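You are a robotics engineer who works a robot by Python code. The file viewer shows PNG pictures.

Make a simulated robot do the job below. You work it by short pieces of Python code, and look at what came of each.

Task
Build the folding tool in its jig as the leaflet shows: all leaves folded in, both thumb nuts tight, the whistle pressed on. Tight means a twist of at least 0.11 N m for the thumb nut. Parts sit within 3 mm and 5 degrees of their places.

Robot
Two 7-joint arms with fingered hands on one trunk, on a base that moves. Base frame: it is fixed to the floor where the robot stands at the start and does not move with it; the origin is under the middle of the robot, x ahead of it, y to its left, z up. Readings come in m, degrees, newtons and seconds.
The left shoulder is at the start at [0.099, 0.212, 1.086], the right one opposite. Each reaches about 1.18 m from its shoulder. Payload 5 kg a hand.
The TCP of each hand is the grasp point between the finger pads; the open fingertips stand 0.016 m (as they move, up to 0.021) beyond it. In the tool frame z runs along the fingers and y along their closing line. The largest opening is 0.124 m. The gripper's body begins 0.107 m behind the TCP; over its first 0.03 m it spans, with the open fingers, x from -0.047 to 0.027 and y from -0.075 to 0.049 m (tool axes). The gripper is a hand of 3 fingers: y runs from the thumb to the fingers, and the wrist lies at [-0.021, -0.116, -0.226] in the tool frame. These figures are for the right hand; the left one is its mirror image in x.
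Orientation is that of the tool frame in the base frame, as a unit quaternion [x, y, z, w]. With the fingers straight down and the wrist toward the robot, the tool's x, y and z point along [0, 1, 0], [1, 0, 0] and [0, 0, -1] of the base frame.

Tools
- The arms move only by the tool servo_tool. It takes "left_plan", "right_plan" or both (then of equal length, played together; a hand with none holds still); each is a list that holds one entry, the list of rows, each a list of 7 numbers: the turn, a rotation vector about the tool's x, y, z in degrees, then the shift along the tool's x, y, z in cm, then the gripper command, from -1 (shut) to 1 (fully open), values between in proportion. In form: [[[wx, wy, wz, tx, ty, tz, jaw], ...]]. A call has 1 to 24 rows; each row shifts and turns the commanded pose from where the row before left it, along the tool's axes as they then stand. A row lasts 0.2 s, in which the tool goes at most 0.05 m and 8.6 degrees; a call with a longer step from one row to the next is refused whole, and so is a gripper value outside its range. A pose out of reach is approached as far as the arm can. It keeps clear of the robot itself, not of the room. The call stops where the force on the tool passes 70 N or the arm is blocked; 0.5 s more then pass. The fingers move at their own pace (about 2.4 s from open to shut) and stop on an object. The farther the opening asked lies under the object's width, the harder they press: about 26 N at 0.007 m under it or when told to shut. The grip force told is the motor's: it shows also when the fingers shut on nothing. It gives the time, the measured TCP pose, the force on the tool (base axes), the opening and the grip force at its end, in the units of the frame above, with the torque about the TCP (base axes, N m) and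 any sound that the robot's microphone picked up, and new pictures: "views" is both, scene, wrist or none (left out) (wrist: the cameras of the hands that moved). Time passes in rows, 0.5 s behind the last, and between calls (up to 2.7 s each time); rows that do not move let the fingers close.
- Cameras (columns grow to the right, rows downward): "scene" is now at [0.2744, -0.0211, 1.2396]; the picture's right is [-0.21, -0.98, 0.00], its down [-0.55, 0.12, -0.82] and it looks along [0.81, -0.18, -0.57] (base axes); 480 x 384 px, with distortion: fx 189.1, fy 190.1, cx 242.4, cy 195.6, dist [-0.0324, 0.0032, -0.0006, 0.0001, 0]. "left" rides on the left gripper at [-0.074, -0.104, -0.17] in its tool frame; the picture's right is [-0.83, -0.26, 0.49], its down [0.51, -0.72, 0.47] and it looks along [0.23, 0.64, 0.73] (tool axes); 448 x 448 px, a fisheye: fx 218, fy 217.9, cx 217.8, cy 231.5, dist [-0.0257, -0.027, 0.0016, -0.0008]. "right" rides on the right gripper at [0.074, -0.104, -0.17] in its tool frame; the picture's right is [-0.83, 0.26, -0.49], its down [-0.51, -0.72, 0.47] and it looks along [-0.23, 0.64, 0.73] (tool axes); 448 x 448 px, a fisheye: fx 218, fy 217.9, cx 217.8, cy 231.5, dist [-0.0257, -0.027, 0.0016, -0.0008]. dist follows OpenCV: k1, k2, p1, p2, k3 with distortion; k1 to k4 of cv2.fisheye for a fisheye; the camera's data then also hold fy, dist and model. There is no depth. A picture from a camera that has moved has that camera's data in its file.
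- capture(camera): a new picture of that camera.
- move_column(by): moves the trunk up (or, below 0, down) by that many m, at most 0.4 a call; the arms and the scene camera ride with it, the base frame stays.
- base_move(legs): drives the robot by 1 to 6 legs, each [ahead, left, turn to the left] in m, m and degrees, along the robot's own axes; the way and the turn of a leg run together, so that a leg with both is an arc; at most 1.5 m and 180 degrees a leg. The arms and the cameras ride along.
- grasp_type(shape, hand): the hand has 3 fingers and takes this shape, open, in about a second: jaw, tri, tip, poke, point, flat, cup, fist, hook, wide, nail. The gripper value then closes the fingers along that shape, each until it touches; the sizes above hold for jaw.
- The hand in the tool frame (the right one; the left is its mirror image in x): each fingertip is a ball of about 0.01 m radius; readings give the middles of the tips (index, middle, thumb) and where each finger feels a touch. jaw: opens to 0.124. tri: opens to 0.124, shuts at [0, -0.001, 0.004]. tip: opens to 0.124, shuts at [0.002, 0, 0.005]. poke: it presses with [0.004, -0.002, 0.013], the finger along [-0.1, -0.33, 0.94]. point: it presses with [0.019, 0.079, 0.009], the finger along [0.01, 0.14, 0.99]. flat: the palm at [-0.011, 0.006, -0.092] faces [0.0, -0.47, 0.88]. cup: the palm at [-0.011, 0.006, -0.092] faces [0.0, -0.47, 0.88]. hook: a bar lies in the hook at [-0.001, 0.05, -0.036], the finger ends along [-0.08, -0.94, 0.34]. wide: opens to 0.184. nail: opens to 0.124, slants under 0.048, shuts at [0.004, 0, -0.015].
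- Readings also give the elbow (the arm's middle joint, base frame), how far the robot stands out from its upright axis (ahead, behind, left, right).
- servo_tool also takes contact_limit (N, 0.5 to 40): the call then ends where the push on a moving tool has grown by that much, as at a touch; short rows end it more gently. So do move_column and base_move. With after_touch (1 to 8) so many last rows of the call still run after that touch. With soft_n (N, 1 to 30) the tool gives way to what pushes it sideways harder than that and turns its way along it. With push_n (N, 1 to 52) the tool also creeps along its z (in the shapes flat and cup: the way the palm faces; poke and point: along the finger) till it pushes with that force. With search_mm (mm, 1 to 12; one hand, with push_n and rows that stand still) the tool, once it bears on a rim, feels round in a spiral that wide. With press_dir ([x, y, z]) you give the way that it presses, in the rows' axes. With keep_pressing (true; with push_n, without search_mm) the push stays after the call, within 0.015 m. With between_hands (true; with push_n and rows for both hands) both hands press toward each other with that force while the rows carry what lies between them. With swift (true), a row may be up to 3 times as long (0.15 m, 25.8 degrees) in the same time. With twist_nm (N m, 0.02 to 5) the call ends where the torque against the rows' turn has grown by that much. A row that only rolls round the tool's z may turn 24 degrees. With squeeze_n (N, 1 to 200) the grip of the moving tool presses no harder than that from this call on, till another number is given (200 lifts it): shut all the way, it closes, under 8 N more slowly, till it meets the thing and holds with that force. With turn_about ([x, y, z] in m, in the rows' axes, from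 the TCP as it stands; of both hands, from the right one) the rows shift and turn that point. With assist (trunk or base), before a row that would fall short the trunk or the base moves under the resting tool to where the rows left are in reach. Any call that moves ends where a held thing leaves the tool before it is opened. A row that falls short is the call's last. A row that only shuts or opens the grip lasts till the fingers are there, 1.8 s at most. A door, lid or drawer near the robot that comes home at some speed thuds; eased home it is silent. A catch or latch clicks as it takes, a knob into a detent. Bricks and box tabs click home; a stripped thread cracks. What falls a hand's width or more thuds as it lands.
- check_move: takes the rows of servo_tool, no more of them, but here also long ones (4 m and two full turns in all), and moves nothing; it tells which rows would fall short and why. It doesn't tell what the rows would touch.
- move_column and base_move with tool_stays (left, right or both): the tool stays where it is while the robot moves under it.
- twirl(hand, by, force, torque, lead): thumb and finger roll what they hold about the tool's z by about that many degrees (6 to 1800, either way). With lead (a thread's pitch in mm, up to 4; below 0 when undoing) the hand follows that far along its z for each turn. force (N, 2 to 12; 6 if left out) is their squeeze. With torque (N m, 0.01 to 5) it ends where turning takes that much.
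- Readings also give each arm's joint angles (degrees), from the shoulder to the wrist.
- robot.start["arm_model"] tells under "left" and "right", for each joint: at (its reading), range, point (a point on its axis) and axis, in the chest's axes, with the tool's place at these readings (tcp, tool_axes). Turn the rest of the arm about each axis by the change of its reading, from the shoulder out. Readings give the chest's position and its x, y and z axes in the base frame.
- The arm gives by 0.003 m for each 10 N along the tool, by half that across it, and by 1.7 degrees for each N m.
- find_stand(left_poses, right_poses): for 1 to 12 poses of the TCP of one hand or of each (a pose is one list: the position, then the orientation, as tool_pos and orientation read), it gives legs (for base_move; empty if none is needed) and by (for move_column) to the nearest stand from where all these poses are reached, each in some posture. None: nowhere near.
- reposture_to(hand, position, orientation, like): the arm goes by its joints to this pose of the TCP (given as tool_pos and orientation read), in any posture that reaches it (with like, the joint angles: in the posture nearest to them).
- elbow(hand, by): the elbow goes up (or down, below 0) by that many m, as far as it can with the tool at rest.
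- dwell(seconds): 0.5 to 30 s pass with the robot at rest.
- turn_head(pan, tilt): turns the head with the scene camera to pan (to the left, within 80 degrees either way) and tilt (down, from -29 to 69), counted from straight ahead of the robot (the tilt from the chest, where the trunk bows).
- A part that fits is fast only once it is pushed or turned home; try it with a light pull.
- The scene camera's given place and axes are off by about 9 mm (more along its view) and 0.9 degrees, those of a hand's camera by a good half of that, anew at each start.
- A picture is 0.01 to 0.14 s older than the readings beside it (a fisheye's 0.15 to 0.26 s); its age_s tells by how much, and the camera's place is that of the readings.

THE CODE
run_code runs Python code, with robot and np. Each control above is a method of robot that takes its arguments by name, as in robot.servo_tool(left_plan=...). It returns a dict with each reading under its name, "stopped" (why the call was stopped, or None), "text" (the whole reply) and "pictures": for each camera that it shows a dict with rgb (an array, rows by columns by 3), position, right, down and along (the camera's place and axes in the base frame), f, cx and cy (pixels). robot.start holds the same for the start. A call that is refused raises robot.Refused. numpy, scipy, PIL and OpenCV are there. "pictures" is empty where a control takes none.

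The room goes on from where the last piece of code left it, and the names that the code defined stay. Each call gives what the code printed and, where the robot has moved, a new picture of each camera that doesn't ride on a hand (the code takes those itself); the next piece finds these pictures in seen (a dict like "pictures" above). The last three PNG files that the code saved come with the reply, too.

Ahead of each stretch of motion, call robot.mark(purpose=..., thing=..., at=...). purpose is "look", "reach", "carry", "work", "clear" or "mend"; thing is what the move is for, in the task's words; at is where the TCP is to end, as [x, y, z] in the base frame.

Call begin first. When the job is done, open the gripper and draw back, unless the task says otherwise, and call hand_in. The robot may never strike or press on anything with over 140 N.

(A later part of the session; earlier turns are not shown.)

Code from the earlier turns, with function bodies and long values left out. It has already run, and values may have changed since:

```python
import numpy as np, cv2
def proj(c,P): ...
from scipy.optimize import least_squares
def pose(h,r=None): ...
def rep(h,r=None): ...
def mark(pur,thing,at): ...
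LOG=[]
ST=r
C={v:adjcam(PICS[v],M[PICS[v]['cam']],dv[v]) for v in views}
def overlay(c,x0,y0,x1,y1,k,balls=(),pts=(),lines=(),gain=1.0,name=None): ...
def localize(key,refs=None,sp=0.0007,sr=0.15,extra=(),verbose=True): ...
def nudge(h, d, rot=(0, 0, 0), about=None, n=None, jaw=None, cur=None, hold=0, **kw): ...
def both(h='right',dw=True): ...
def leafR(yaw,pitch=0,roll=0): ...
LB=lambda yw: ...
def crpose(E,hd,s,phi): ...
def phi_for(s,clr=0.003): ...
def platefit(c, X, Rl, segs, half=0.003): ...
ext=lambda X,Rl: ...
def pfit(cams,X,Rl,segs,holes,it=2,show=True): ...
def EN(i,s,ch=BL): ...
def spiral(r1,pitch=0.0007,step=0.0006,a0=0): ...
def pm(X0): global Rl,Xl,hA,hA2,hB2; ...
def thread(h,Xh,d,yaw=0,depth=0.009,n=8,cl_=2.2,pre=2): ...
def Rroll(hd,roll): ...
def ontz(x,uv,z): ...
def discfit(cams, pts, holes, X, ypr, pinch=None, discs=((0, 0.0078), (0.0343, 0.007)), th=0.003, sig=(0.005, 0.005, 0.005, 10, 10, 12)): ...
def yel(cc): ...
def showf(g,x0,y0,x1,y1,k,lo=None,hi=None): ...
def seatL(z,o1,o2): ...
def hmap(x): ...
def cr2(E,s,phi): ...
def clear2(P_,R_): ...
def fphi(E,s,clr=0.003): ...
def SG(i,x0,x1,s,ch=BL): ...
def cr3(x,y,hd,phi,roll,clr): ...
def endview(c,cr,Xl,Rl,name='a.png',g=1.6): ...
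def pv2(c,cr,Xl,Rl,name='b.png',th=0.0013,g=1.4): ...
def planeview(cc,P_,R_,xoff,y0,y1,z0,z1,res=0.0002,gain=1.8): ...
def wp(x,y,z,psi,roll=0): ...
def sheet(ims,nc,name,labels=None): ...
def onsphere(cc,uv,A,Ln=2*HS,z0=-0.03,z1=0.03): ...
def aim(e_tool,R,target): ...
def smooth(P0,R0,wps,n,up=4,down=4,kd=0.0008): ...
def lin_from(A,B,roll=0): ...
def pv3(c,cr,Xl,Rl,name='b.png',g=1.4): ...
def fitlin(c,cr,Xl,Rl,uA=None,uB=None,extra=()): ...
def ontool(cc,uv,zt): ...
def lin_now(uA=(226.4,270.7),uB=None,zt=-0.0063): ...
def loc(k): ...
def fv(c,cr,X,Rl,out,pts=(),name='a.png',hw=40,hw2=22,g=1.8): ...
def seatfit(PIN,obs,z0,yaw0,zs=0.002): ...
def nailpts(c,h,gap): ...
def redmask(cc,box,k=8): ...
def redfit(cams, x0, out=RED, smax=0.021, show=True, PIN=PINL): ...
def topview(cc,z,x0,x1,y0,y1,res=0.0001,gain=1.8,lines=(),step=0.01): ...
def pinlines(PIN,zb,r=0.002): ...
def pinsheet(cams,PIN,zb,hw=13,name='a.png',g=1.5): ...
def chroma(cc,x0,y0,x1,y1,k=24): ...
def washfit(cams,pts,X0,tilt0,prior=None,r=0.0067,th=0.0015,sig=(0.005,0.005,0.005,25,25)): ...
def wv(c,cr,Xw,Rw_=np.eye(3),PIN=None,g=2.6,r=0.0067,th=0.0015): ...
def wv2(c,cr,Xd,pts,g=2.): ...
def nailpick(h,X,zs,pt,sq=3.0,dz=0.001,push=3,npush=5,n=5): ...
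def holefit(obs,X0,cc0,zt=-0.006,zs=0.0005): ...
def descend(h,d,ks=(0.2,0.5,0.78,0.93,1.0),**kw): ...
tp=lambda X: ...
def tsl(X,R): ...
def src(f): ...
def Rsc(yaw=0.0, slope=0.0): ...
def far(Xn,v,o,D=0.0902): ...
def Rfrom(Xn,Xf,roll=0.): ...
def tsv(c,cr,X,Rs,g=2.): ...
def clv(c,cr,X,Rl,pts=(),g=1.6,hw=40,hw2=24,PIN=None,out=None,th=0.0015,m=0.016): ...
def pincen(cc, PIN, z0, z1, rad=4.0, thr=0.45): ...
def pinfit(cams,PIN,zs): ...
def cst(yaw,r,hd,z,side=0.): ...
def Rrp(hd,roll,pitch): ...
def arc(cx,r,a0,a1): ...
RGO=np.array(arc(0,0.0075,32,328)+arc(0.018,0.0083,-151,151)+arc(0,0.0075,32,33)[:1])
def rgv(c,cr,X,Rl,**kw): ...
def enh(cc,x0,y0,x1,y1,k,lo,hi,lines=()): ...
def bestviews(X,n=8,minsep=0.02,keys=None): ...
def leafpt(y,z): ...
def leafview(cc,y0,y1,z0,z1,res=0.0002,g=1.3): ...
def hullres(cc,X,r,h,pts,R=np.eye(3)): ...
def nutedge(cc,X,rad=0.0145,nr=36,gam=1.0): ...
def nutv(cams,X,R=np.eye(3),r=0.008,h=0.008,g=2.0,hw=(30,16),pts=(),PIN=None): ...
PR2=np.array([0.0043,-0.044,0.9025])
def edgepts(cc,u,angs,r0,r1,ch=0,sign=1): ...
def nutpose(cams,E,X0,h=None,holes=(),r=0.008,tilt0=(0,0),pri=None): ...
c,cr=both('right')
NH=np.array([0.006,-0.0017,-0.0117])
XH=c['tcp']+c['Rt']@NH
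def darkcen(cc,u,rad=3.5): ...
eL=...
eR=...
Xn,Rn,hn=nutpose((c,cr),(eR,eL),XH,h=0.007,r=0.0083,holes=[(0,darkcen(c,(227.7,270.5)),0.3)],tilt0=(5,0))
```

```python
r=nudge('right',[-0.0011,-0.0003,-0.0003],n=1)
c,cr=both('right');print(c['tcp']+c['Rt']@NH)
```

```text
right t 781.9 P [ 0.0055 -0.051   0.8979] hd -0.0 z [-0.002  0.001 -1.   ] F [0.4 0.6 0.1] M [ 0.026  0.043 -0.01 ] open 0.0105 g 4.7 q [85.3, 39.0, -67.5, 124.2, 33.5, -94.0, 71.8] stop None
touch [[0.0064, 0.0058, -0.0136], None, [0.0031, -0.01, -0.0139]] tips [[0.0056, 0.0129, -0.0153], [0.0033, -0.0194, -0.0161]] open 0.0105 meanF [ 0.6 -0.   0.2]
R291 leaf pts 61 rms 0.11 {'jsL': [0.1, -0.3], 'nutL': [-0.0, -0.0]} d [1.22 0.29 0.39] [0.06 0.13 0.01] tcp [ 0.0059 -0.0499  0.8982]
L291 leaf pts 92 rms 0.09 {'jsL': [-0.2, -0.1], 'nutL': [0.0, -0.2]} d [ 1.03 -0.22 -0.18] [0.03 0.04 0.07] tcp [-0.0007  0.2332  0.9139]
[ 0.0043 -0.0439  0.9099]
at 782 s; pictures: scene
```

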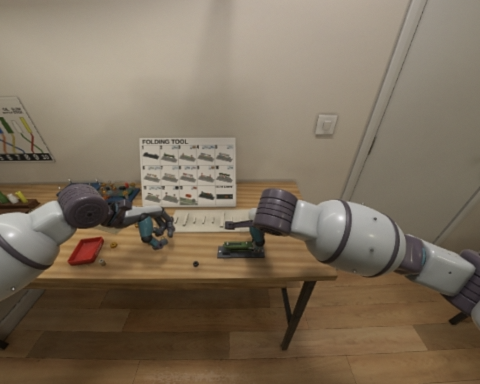

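```python
r=nudge('right',[0,0,-0.0065],n=8,contact_limit=1.5)
print([l for l in r['text'].split('\n') if 'sound' in l or 'heard' in l or 'stop' in l])
c,cr=both('right');XH=c['tcp']+c['Rt']@NH;print(XH,darkcen(c,(227.7,270.5)))
nutv((c,cr),XH,h=0.007,g=2.5,hw=(20,12),PIN=PR2)
```

```text
right t 784.7 P [ 0.0063 -0.0501  0.893 ] hd -0.0 z [-0.004  0.001 -1.   ] F [ 0.3 -0.4  0.6] M [ 0.004 -0.009 -0.04 ] open 0.0108 g 4.6 q [84.8, 38.9, -67.6, 123.9, 33.0, -93.5, 71.8] stop stopped in row 8 (right hand): the force on the tool changed by as much as was asked; the commanded pose now lies on the row's line, as far along as the tool got
["stopped in row 8 (right hand): the force on the tool changed by as much as was asked; the commanded pose now lies on the row's line, as far along as the tool got"]
touch [[0.0066, 0.0067, -0.0151], None, [0.0025, -0.0099, -0.0148]] tips [[0.0064, 0.0135, -0.0149], [0.0033, -0.0194, -0.0161]] open 0.0108 meanF [-0.1 -0.5  1.3]
R292 leaf pts 60 rms 0.11 {'jsL': [-0.0, -0.3], 'nutL': [0.0, -0.0]} d [1.06 0.75 0.23] [ 0.08  0.12 -0.01] tcp [ 0.0066 -0.0501  0.8932]
L292 leaf pts 92 rms 0.09 {'jsL': [-0.2, -0.1], 'nutL': [0.0, -0.2]} d [ 1.07 -0.14 -0.16] [0.03 0.04 0.07] tcp [-0.0008  0.2332  0.914 ]
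[ 0.005  -0.0441  0.9049] [228.2817 270.6322]
at 785 s; pictures: scene, a.png
```

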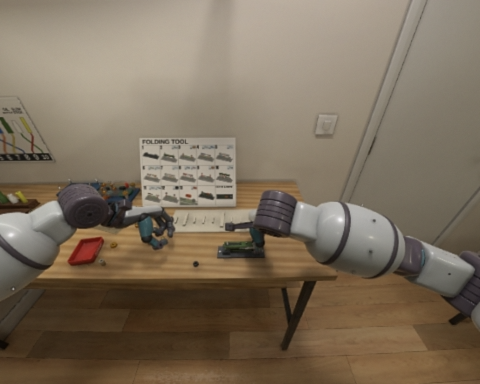

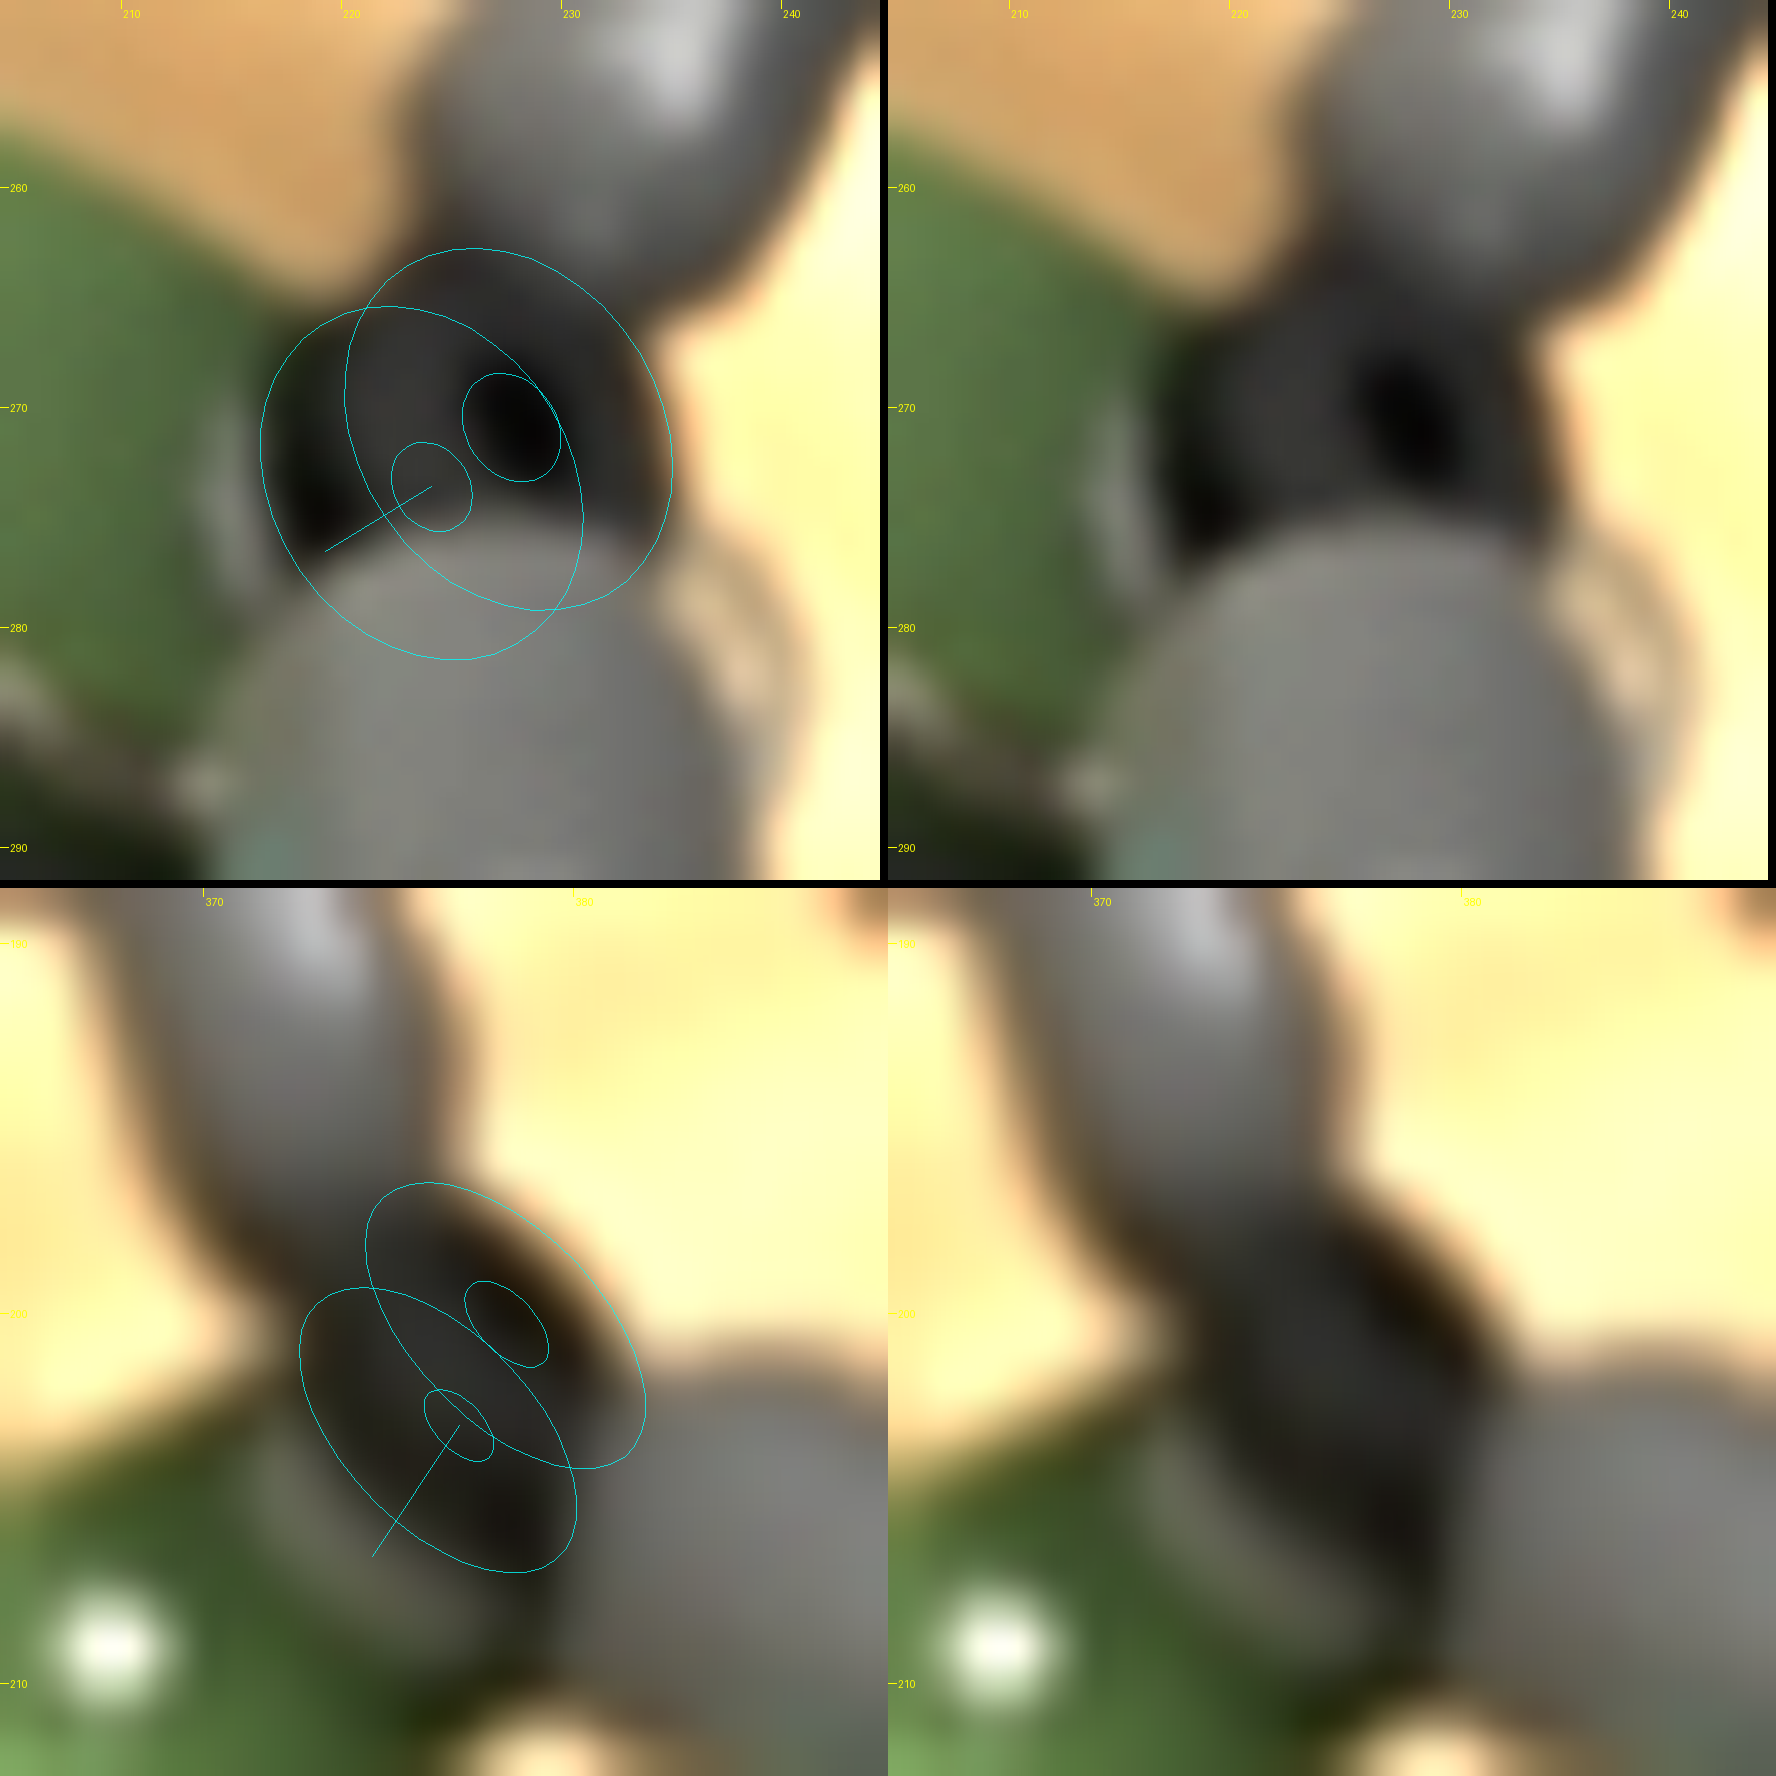

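```python
def tw(h,**kw):
    global ST
    r=robot.twirl(hand=h,**kw);ST=r;LOG.append((kw,{k:v for k,v in r.items() if k!='pictures'}));rep(h)
    print([l for l in r['text'].split('\n') if not l.startswith(('left_','right_','chest','stands','robot x','trunk','head','t:'))],r.get(h+'_touch'),r[h+'_fingertips']);return r
mark('work','right thumb nut',pose('right')[0]+[0,0,-0.001])
r=tw('right',by=540,force=5,torque=0.05,lead=0.7)
c,cr=both('right');XH=c['tcp']+c['Rt']@NH;print(XH,darkcen(c,(227.7,270.5)))
nutv((c,cr),np.array([0.0046,-0.044,XH[2]]),h=0.007,g=2.5,hw=(20,12),PIN=PR2)
```

```text
right t 817.4 P [ 0.0067 -0.0498  0.8921] hd -0.0 z [-0.002  0.001 -1.   ] F [ 0.6  0.2 -0.2] M [-0.024 -0.02   0.01 ] open 0.0177 g 0.1 q [84.7, 39.0, -67.7, 123.8, 32.9, -93.4, 71.8] stop None
['fingers rolled: 539.0', 'strokes: 16'] None [[0.0122, 0.018, -0.0159], [-0.013, -0.0027, -0.0599], [-0.0011, -0.0208, -0.0169]]
touch None tips [[0.0048, 0.021, -0.0139], [0.0018, -0.0215, -0.017]] open 0.0209 meanF [ 0.1 -0.2  0.4]
R293 leaf pts 60 rms 0.1 {'jsL': [0.0, -0.4], 'nutL': [0.0, 0.0]} d [ 0.97  0.36 -0.12] [ 0.06  0.22 -0.02] tcp [ 0.0067 -0.0502  0.892 ]
L293 leaf pts 92 rms 0.09 {'jsL': [-0.2, -0.1], 'nutL': [0.1, -0.2]} d [ 1.02 -0.16 -0.14] [0.03 0.03 0.07] tcp [-0.0007  0.2333  0.914 ]
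[ 0.0051 -0.0443  0.9038] [227.2772 271.0384]
at 818 s; pictures: scene, a.png
```

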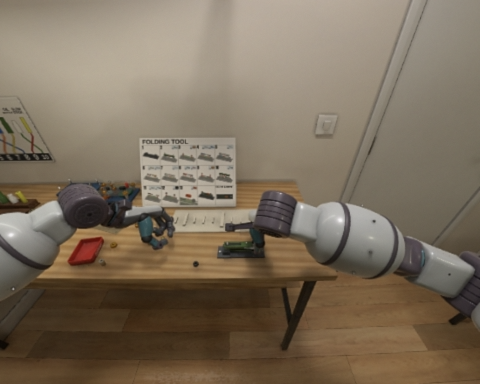

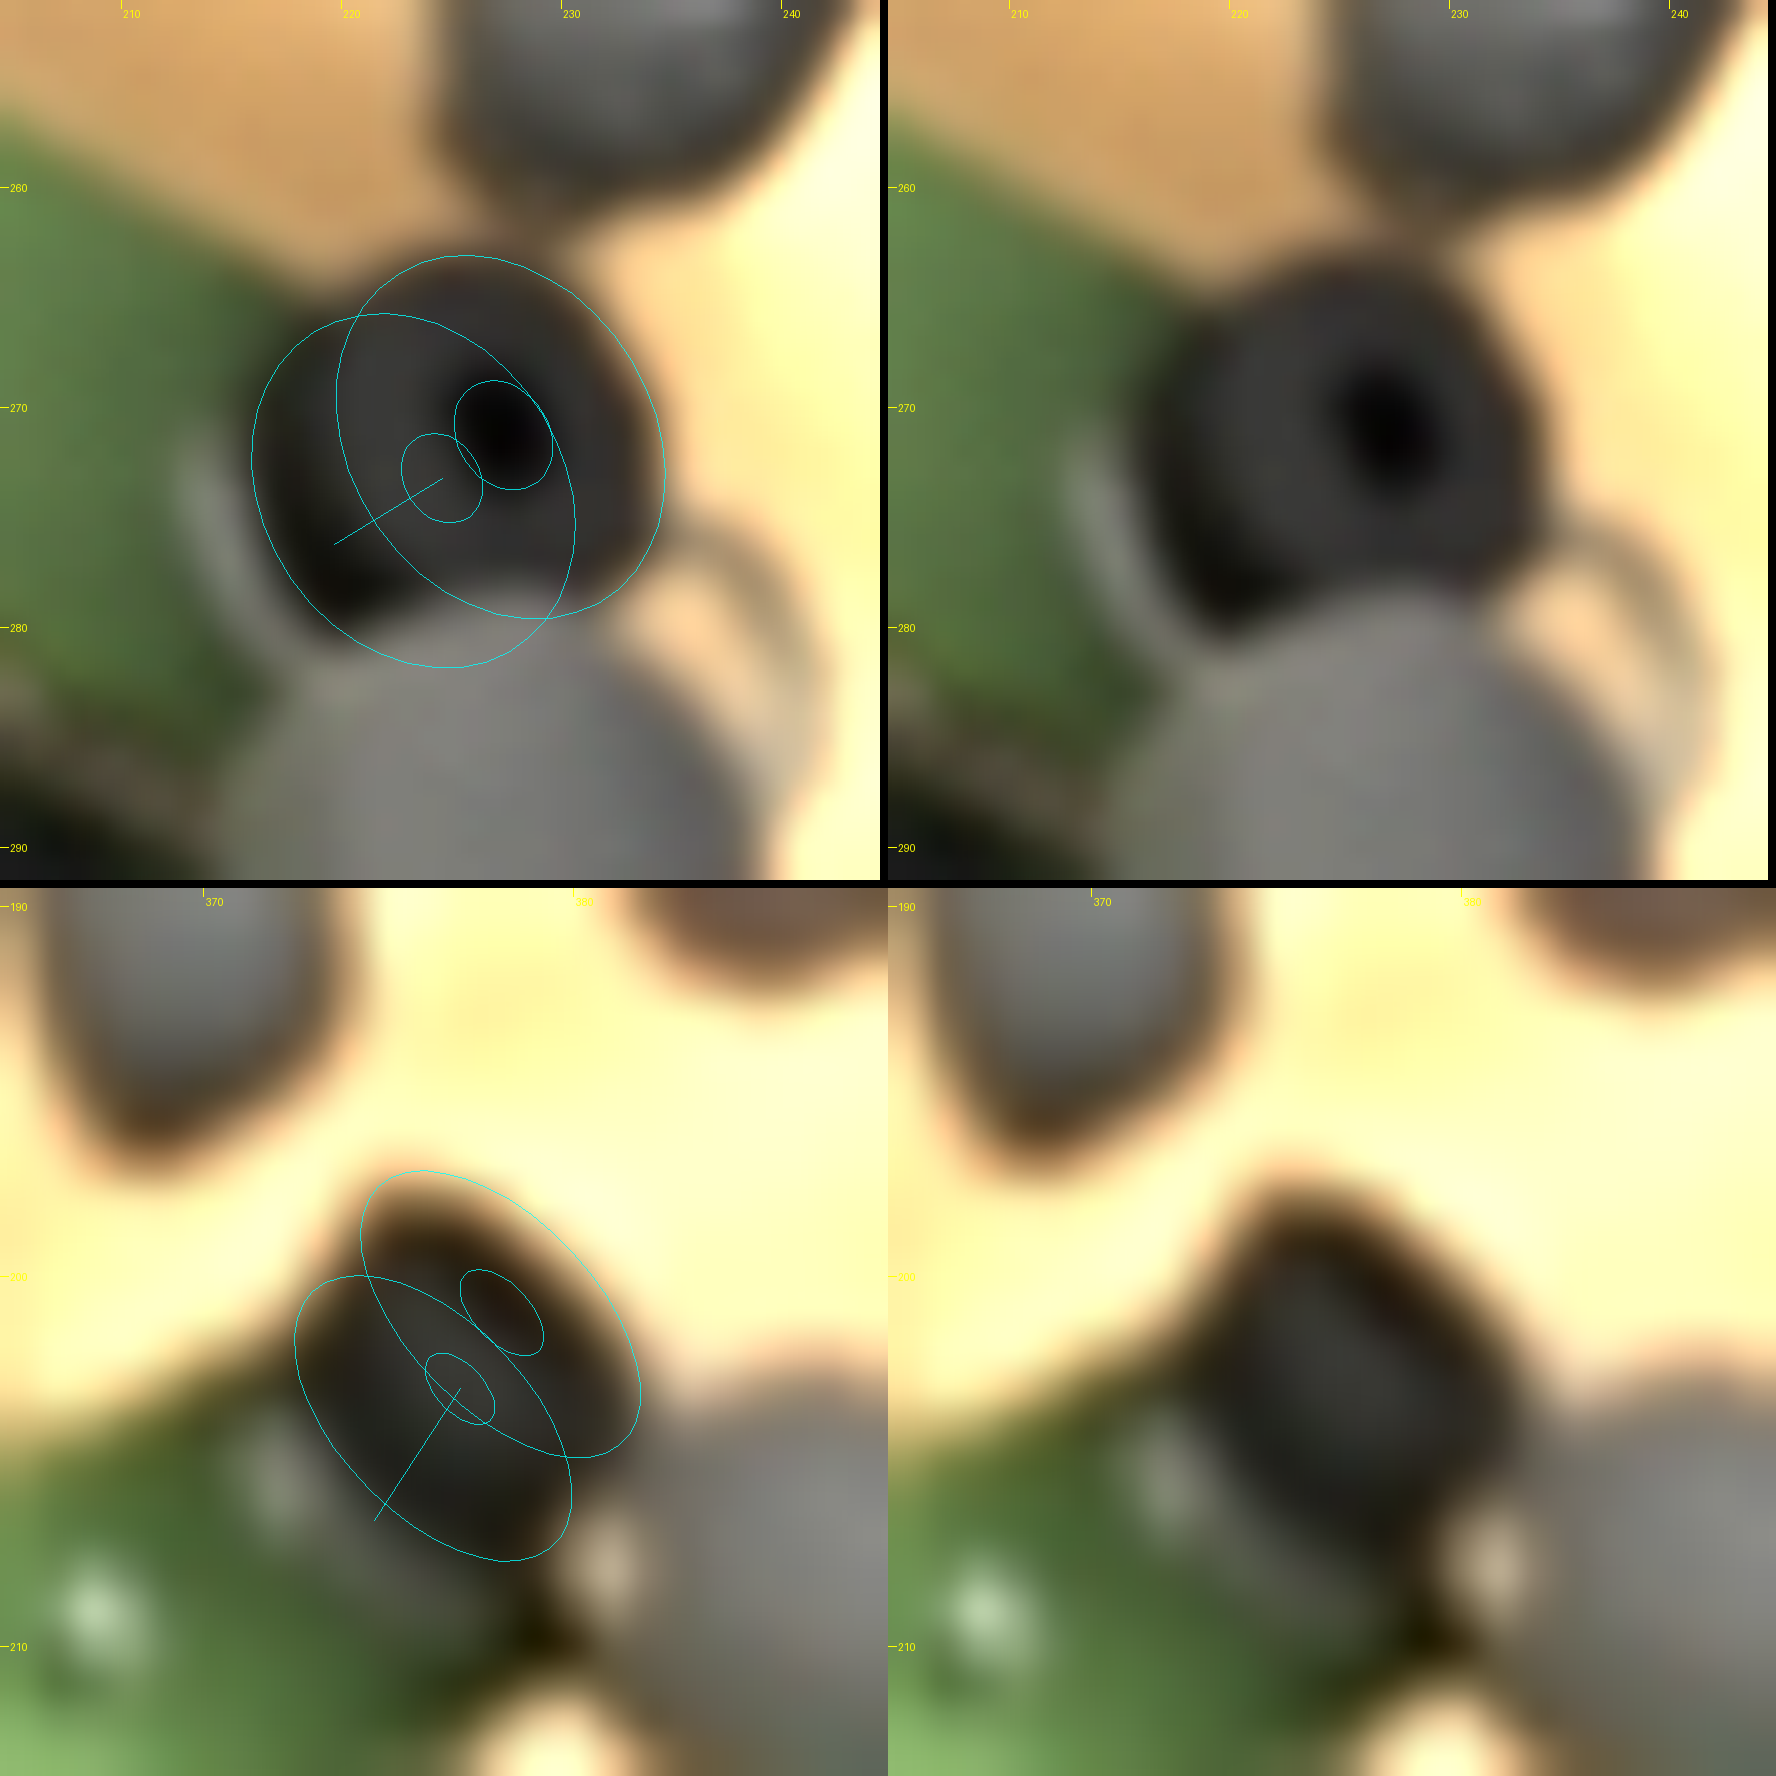

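```python
def holez(cc,u0,XY):
    u=darkcen(cc,u0);f=lambda z:proj(cc,np.r_[XY,z[0]])-u;r_=least_squares(f,[0.907],x_scale=1e-3);return round(r_.x[0],4),r_.fun.round(2)
for k in ('R292','R293'): print(k,holez(localize(k,verbose=False),(227.7,270.7),[0.0046,-0.044]))
mark('work','right thumb nut',pose('right')[0]+[0,0,-0.002])
r=tw('right',by=1000,force=5,torque=0.05,lead=0.7)
c,cr=both('right');XH=c['tcp']+c['Rt']@NH;print(XH,holez(c,(227.5,271),[0.0046,-0.044]))
nutv((c,cr),np.array([0.0046,-0.044,XH[2]]),h=0.007,g=2.5,hw=(20,12),PIN=PR2)
```

```text
R292 (np.float64(0.9098), array([0.1 , 0.16]))
R293 (np.float64(0.9073), array([0.14, 0.23]))
right t 885.4 P [ 0.0045 -0.0508  0.8914] hd 19.9 z [-0.002  0.001 -1.   ] F [-0.6  0.3 -0.2] M [-0.002 -0.022  0.   ] open 0.0356 g 0.1 q [84.5, 43.4, -66.6, 123.3, 40.4, -79.0, 52.6] stop the twist at the wrist rose to the torque asked for
['fingers rolled: 818.0', 'strokes: 22', 'stopped: the twist at the wrist rose to the torque asked for'] None [[0.0043, 0.0274, -0.0154], [-0.0135, -0.0035, -0.057], [0.0032, -0.0279, -0.0172]]
touch None tips [[0.0043, 0.0274, -0.0154], [0.0032, -0.0279, -0.0172]] open 0.0356 meanF [ 0.1 -0.2  0.1]
R294 leaf pts 62 rms 0.12 {'jsL': [-0.0, -0.2], 'nutL': [0.1, -0.1]} d [1.58 1.   0.43] [ 0.09  0.11 -0.01] tcp [ 0.0057 -0.0507  0.8913]
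L294 leaf pts 92 rms 0.09 {'jsL': [-0.2, -0.1], 'nutL': [0.0, -0.2]} d [ 1.04 -0.17 -0.16] [0.03 0.04 0.07] tcp [-0.0008  0.2332  0.9139]
[ 0.0021 -0.0456  0.903 ] (np.float64(0.908), array([-0.53, -0.82]))
at 886 s; pictures: scene, a.png
```

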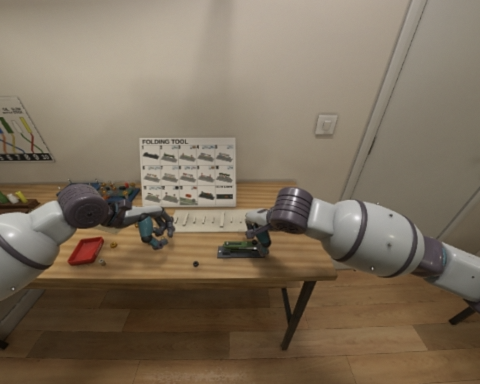

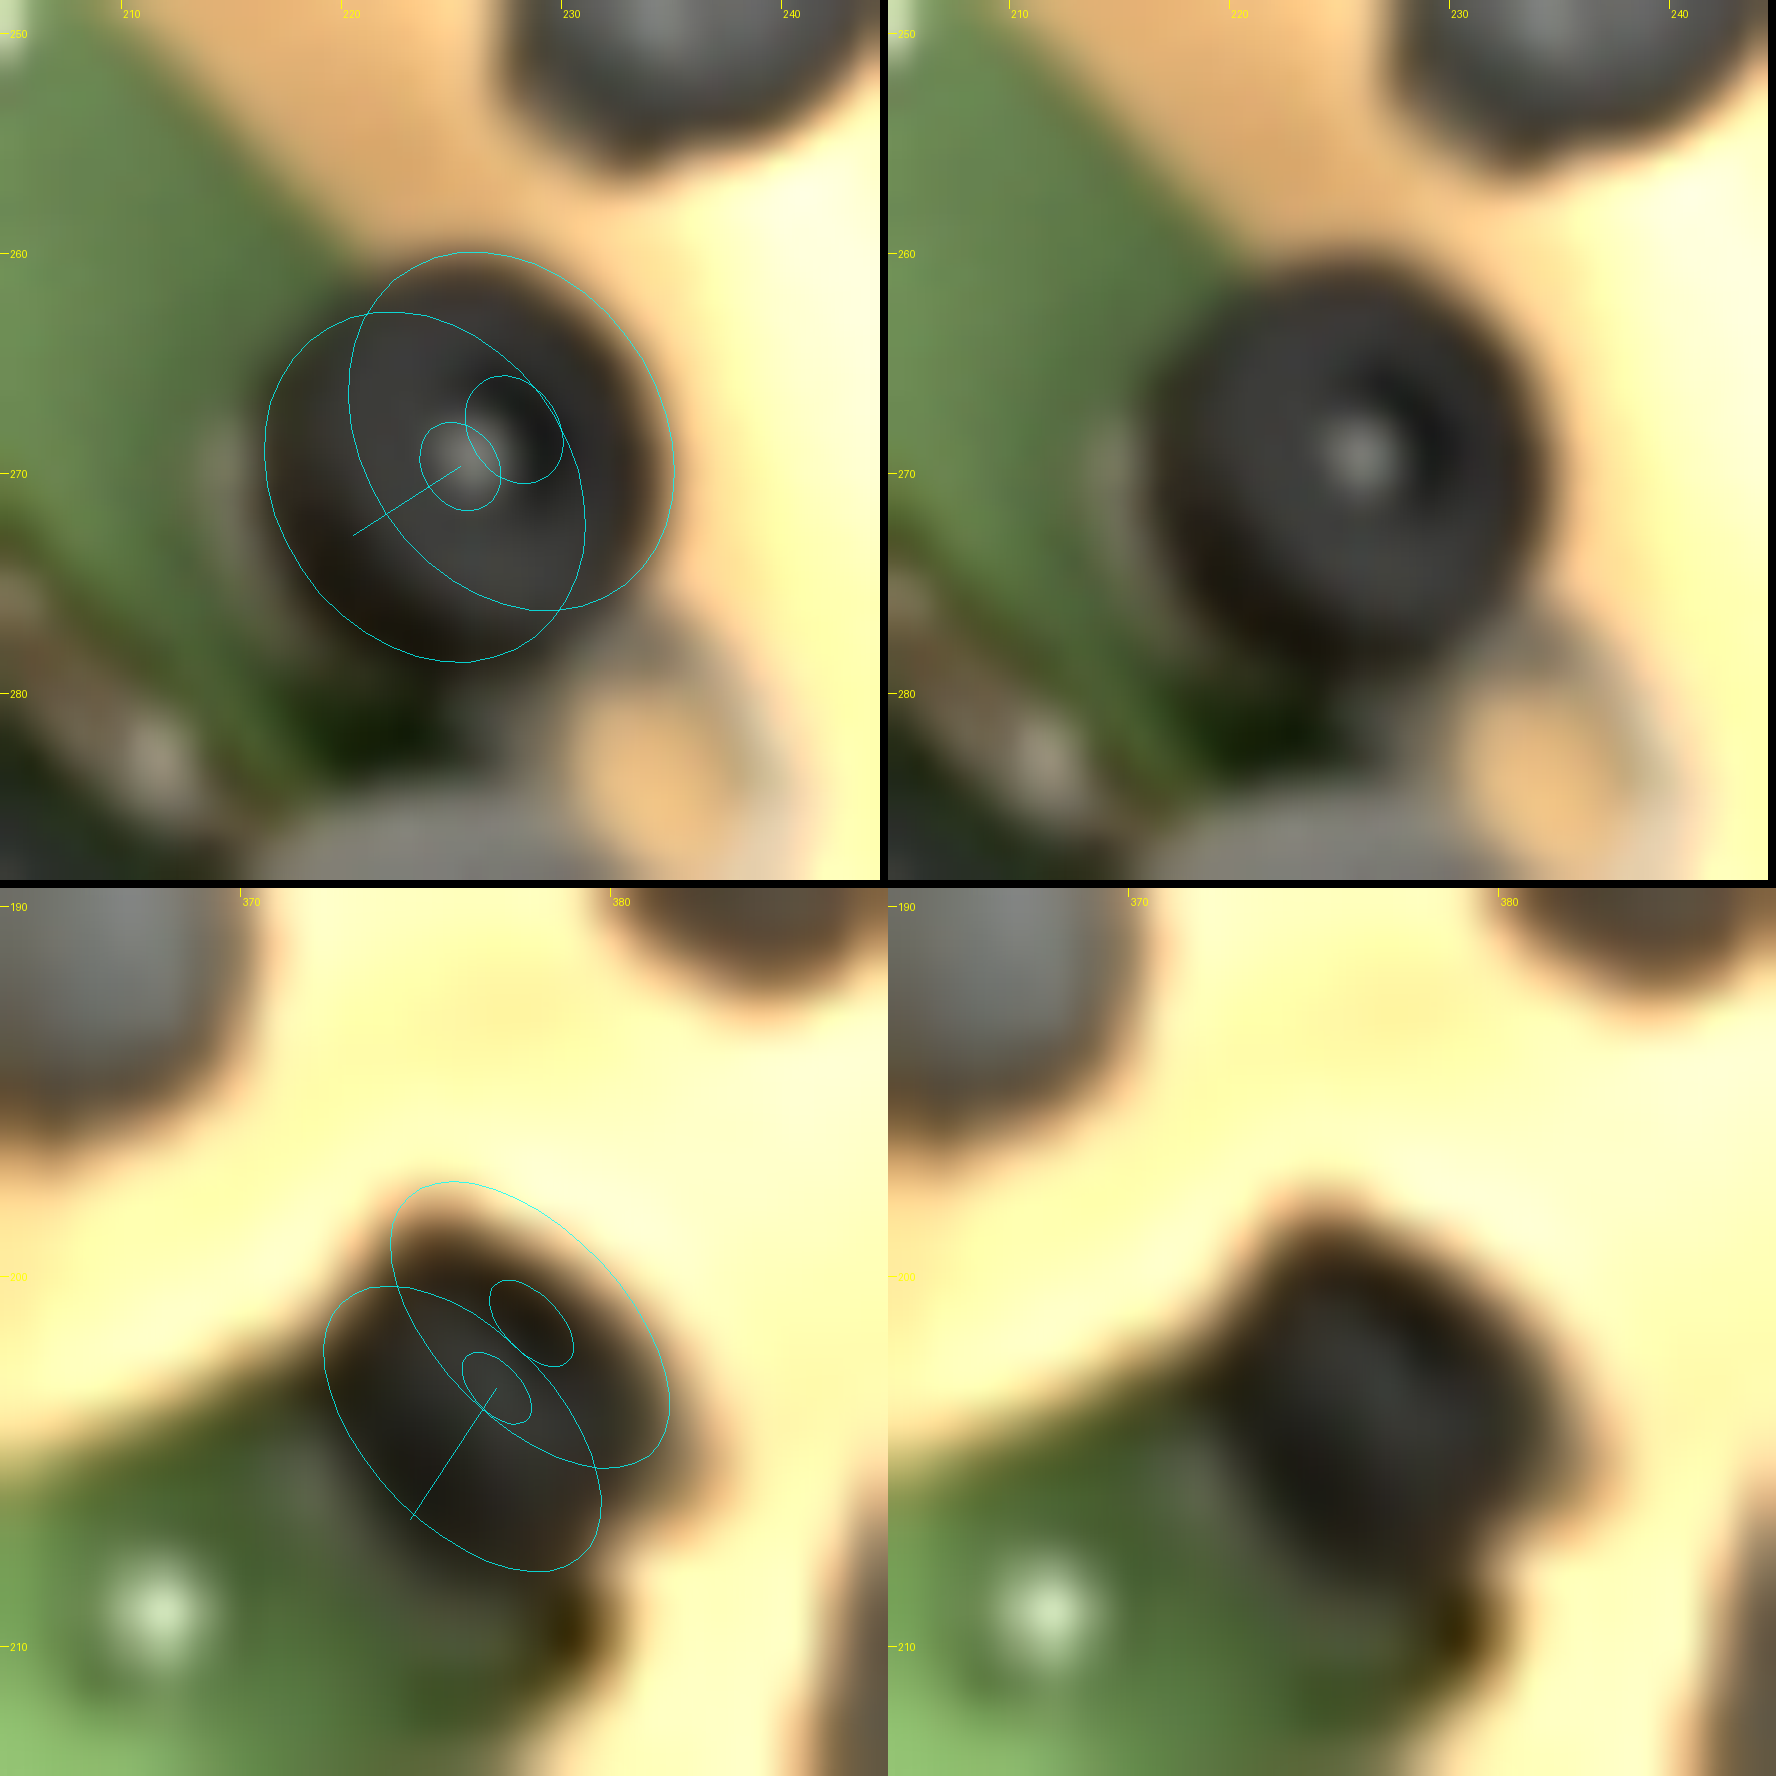

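```python
print(r['text'])
ims=[]
Xr=np.array([0.0045,-0.044,0.8938])
def ringlines(yaw,X=Xr): 
    Rl=leafR(yaw);return [X+RGO@Rl.T]
for cc,hw in ((c,26),(cr,13)):
    u=proj(cc,Xr+[0,-0.009,0]).astype(int)
    ims+=[overlay(cc,u[0]-hw,u[1]-hw,u[0]+hw,u[1]+hw,int(450/hw),lines=ll,gain=1.6) for ll in (ringlines(-90),[])]
sheet(ims,2,'a.png')
print(RGO[:,0].min(),RGO[:,0].max(),RGO[:,1].max())
sheet([topview(c,0.8938,-0.025,0.035,-0.08,0.0,0.0001,1.6),topview(localize('R293',verbose=False),0.8938,-0.025,0.035,-0.08,0.0,0.0001,1.6),topview(cr,0.8938,-0.025,0.035,-0.08,0.0,0.0001,1.6),topview(localize('L293',verbose=False),0.8938,-0.025,0.035,-0.08,0.0,0.0001,1.6)],2,'b.png')
```

```text
t: 885.4
left_tool_pos: [0.7135, 0.2382, 0.9143]
left_orientation: [0.827, 0.513, -0.222, 0.062]
left_contact_force: [0.0, 0.8, -0.1]
left_ft_torque: [-0.04, 0.01, 0.02]
left_opening: 0.0154
left_gripper_force: 0.0
left_shape: nail
left_fingertips: [[-0.0047, 0.0177, -0.0136], [0.0137, -0.0035, -0.0568], [-0.0031, -0.0189, -0.0158]]
left_joint angles: [59.7, 62.6, -34.1, 119.4, 69.0, -64.0, 46.3]
left_elbow: [0.4692, 0.7593, 1.0397]
right_tool_pos: [0.6156, -0.0289, 0.8914]
right_orientation: [0.717, 0.697, 0.0, -0.001]
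right_contact_force: [-0.4, 0.5, -0.2]
right_ft_torque: [-0.01, -0.02, 0.0]
right_opening: 0.0356
right_gripper_force: 0.1
right_shape: nail
right_fingertips: [[0.0043, 0.0274, -0.0154], [-0.0135, -0.0035, -0.057], [0.0032, -0.0279, -0.0172]]
right_joint angles: [84.5, 43.4, -66.6, 123.3, 40.4, -79.0, 52.6]
right_elbow: [0.2021, -0.3632, 1.0378]
trunk travel left (down, up): [-0.424, 0.139]
robot x, y, heading: [0.0301, 0.2585, -21.5]
stands out: [0.727, 0.262, 0.723, 0.604]
chest position: [0.0823, 0.2381, 1.2398]
chest axes: [[0.8216, -0.3249, -0.4684], [0.3677, 0.93, -0.0001], [0.4356, -0.1722, 0.8835]]
head pan, tilt: [-0.1, 36.0]
fingers rolled: 818.0
strokes: 22
stopped: the twist at the wrist rose to the torque asked for
-0.007389068877999066 0.026172221811955228 0.00829954490573375
at 886 s; pictures: a.png, b.png
```

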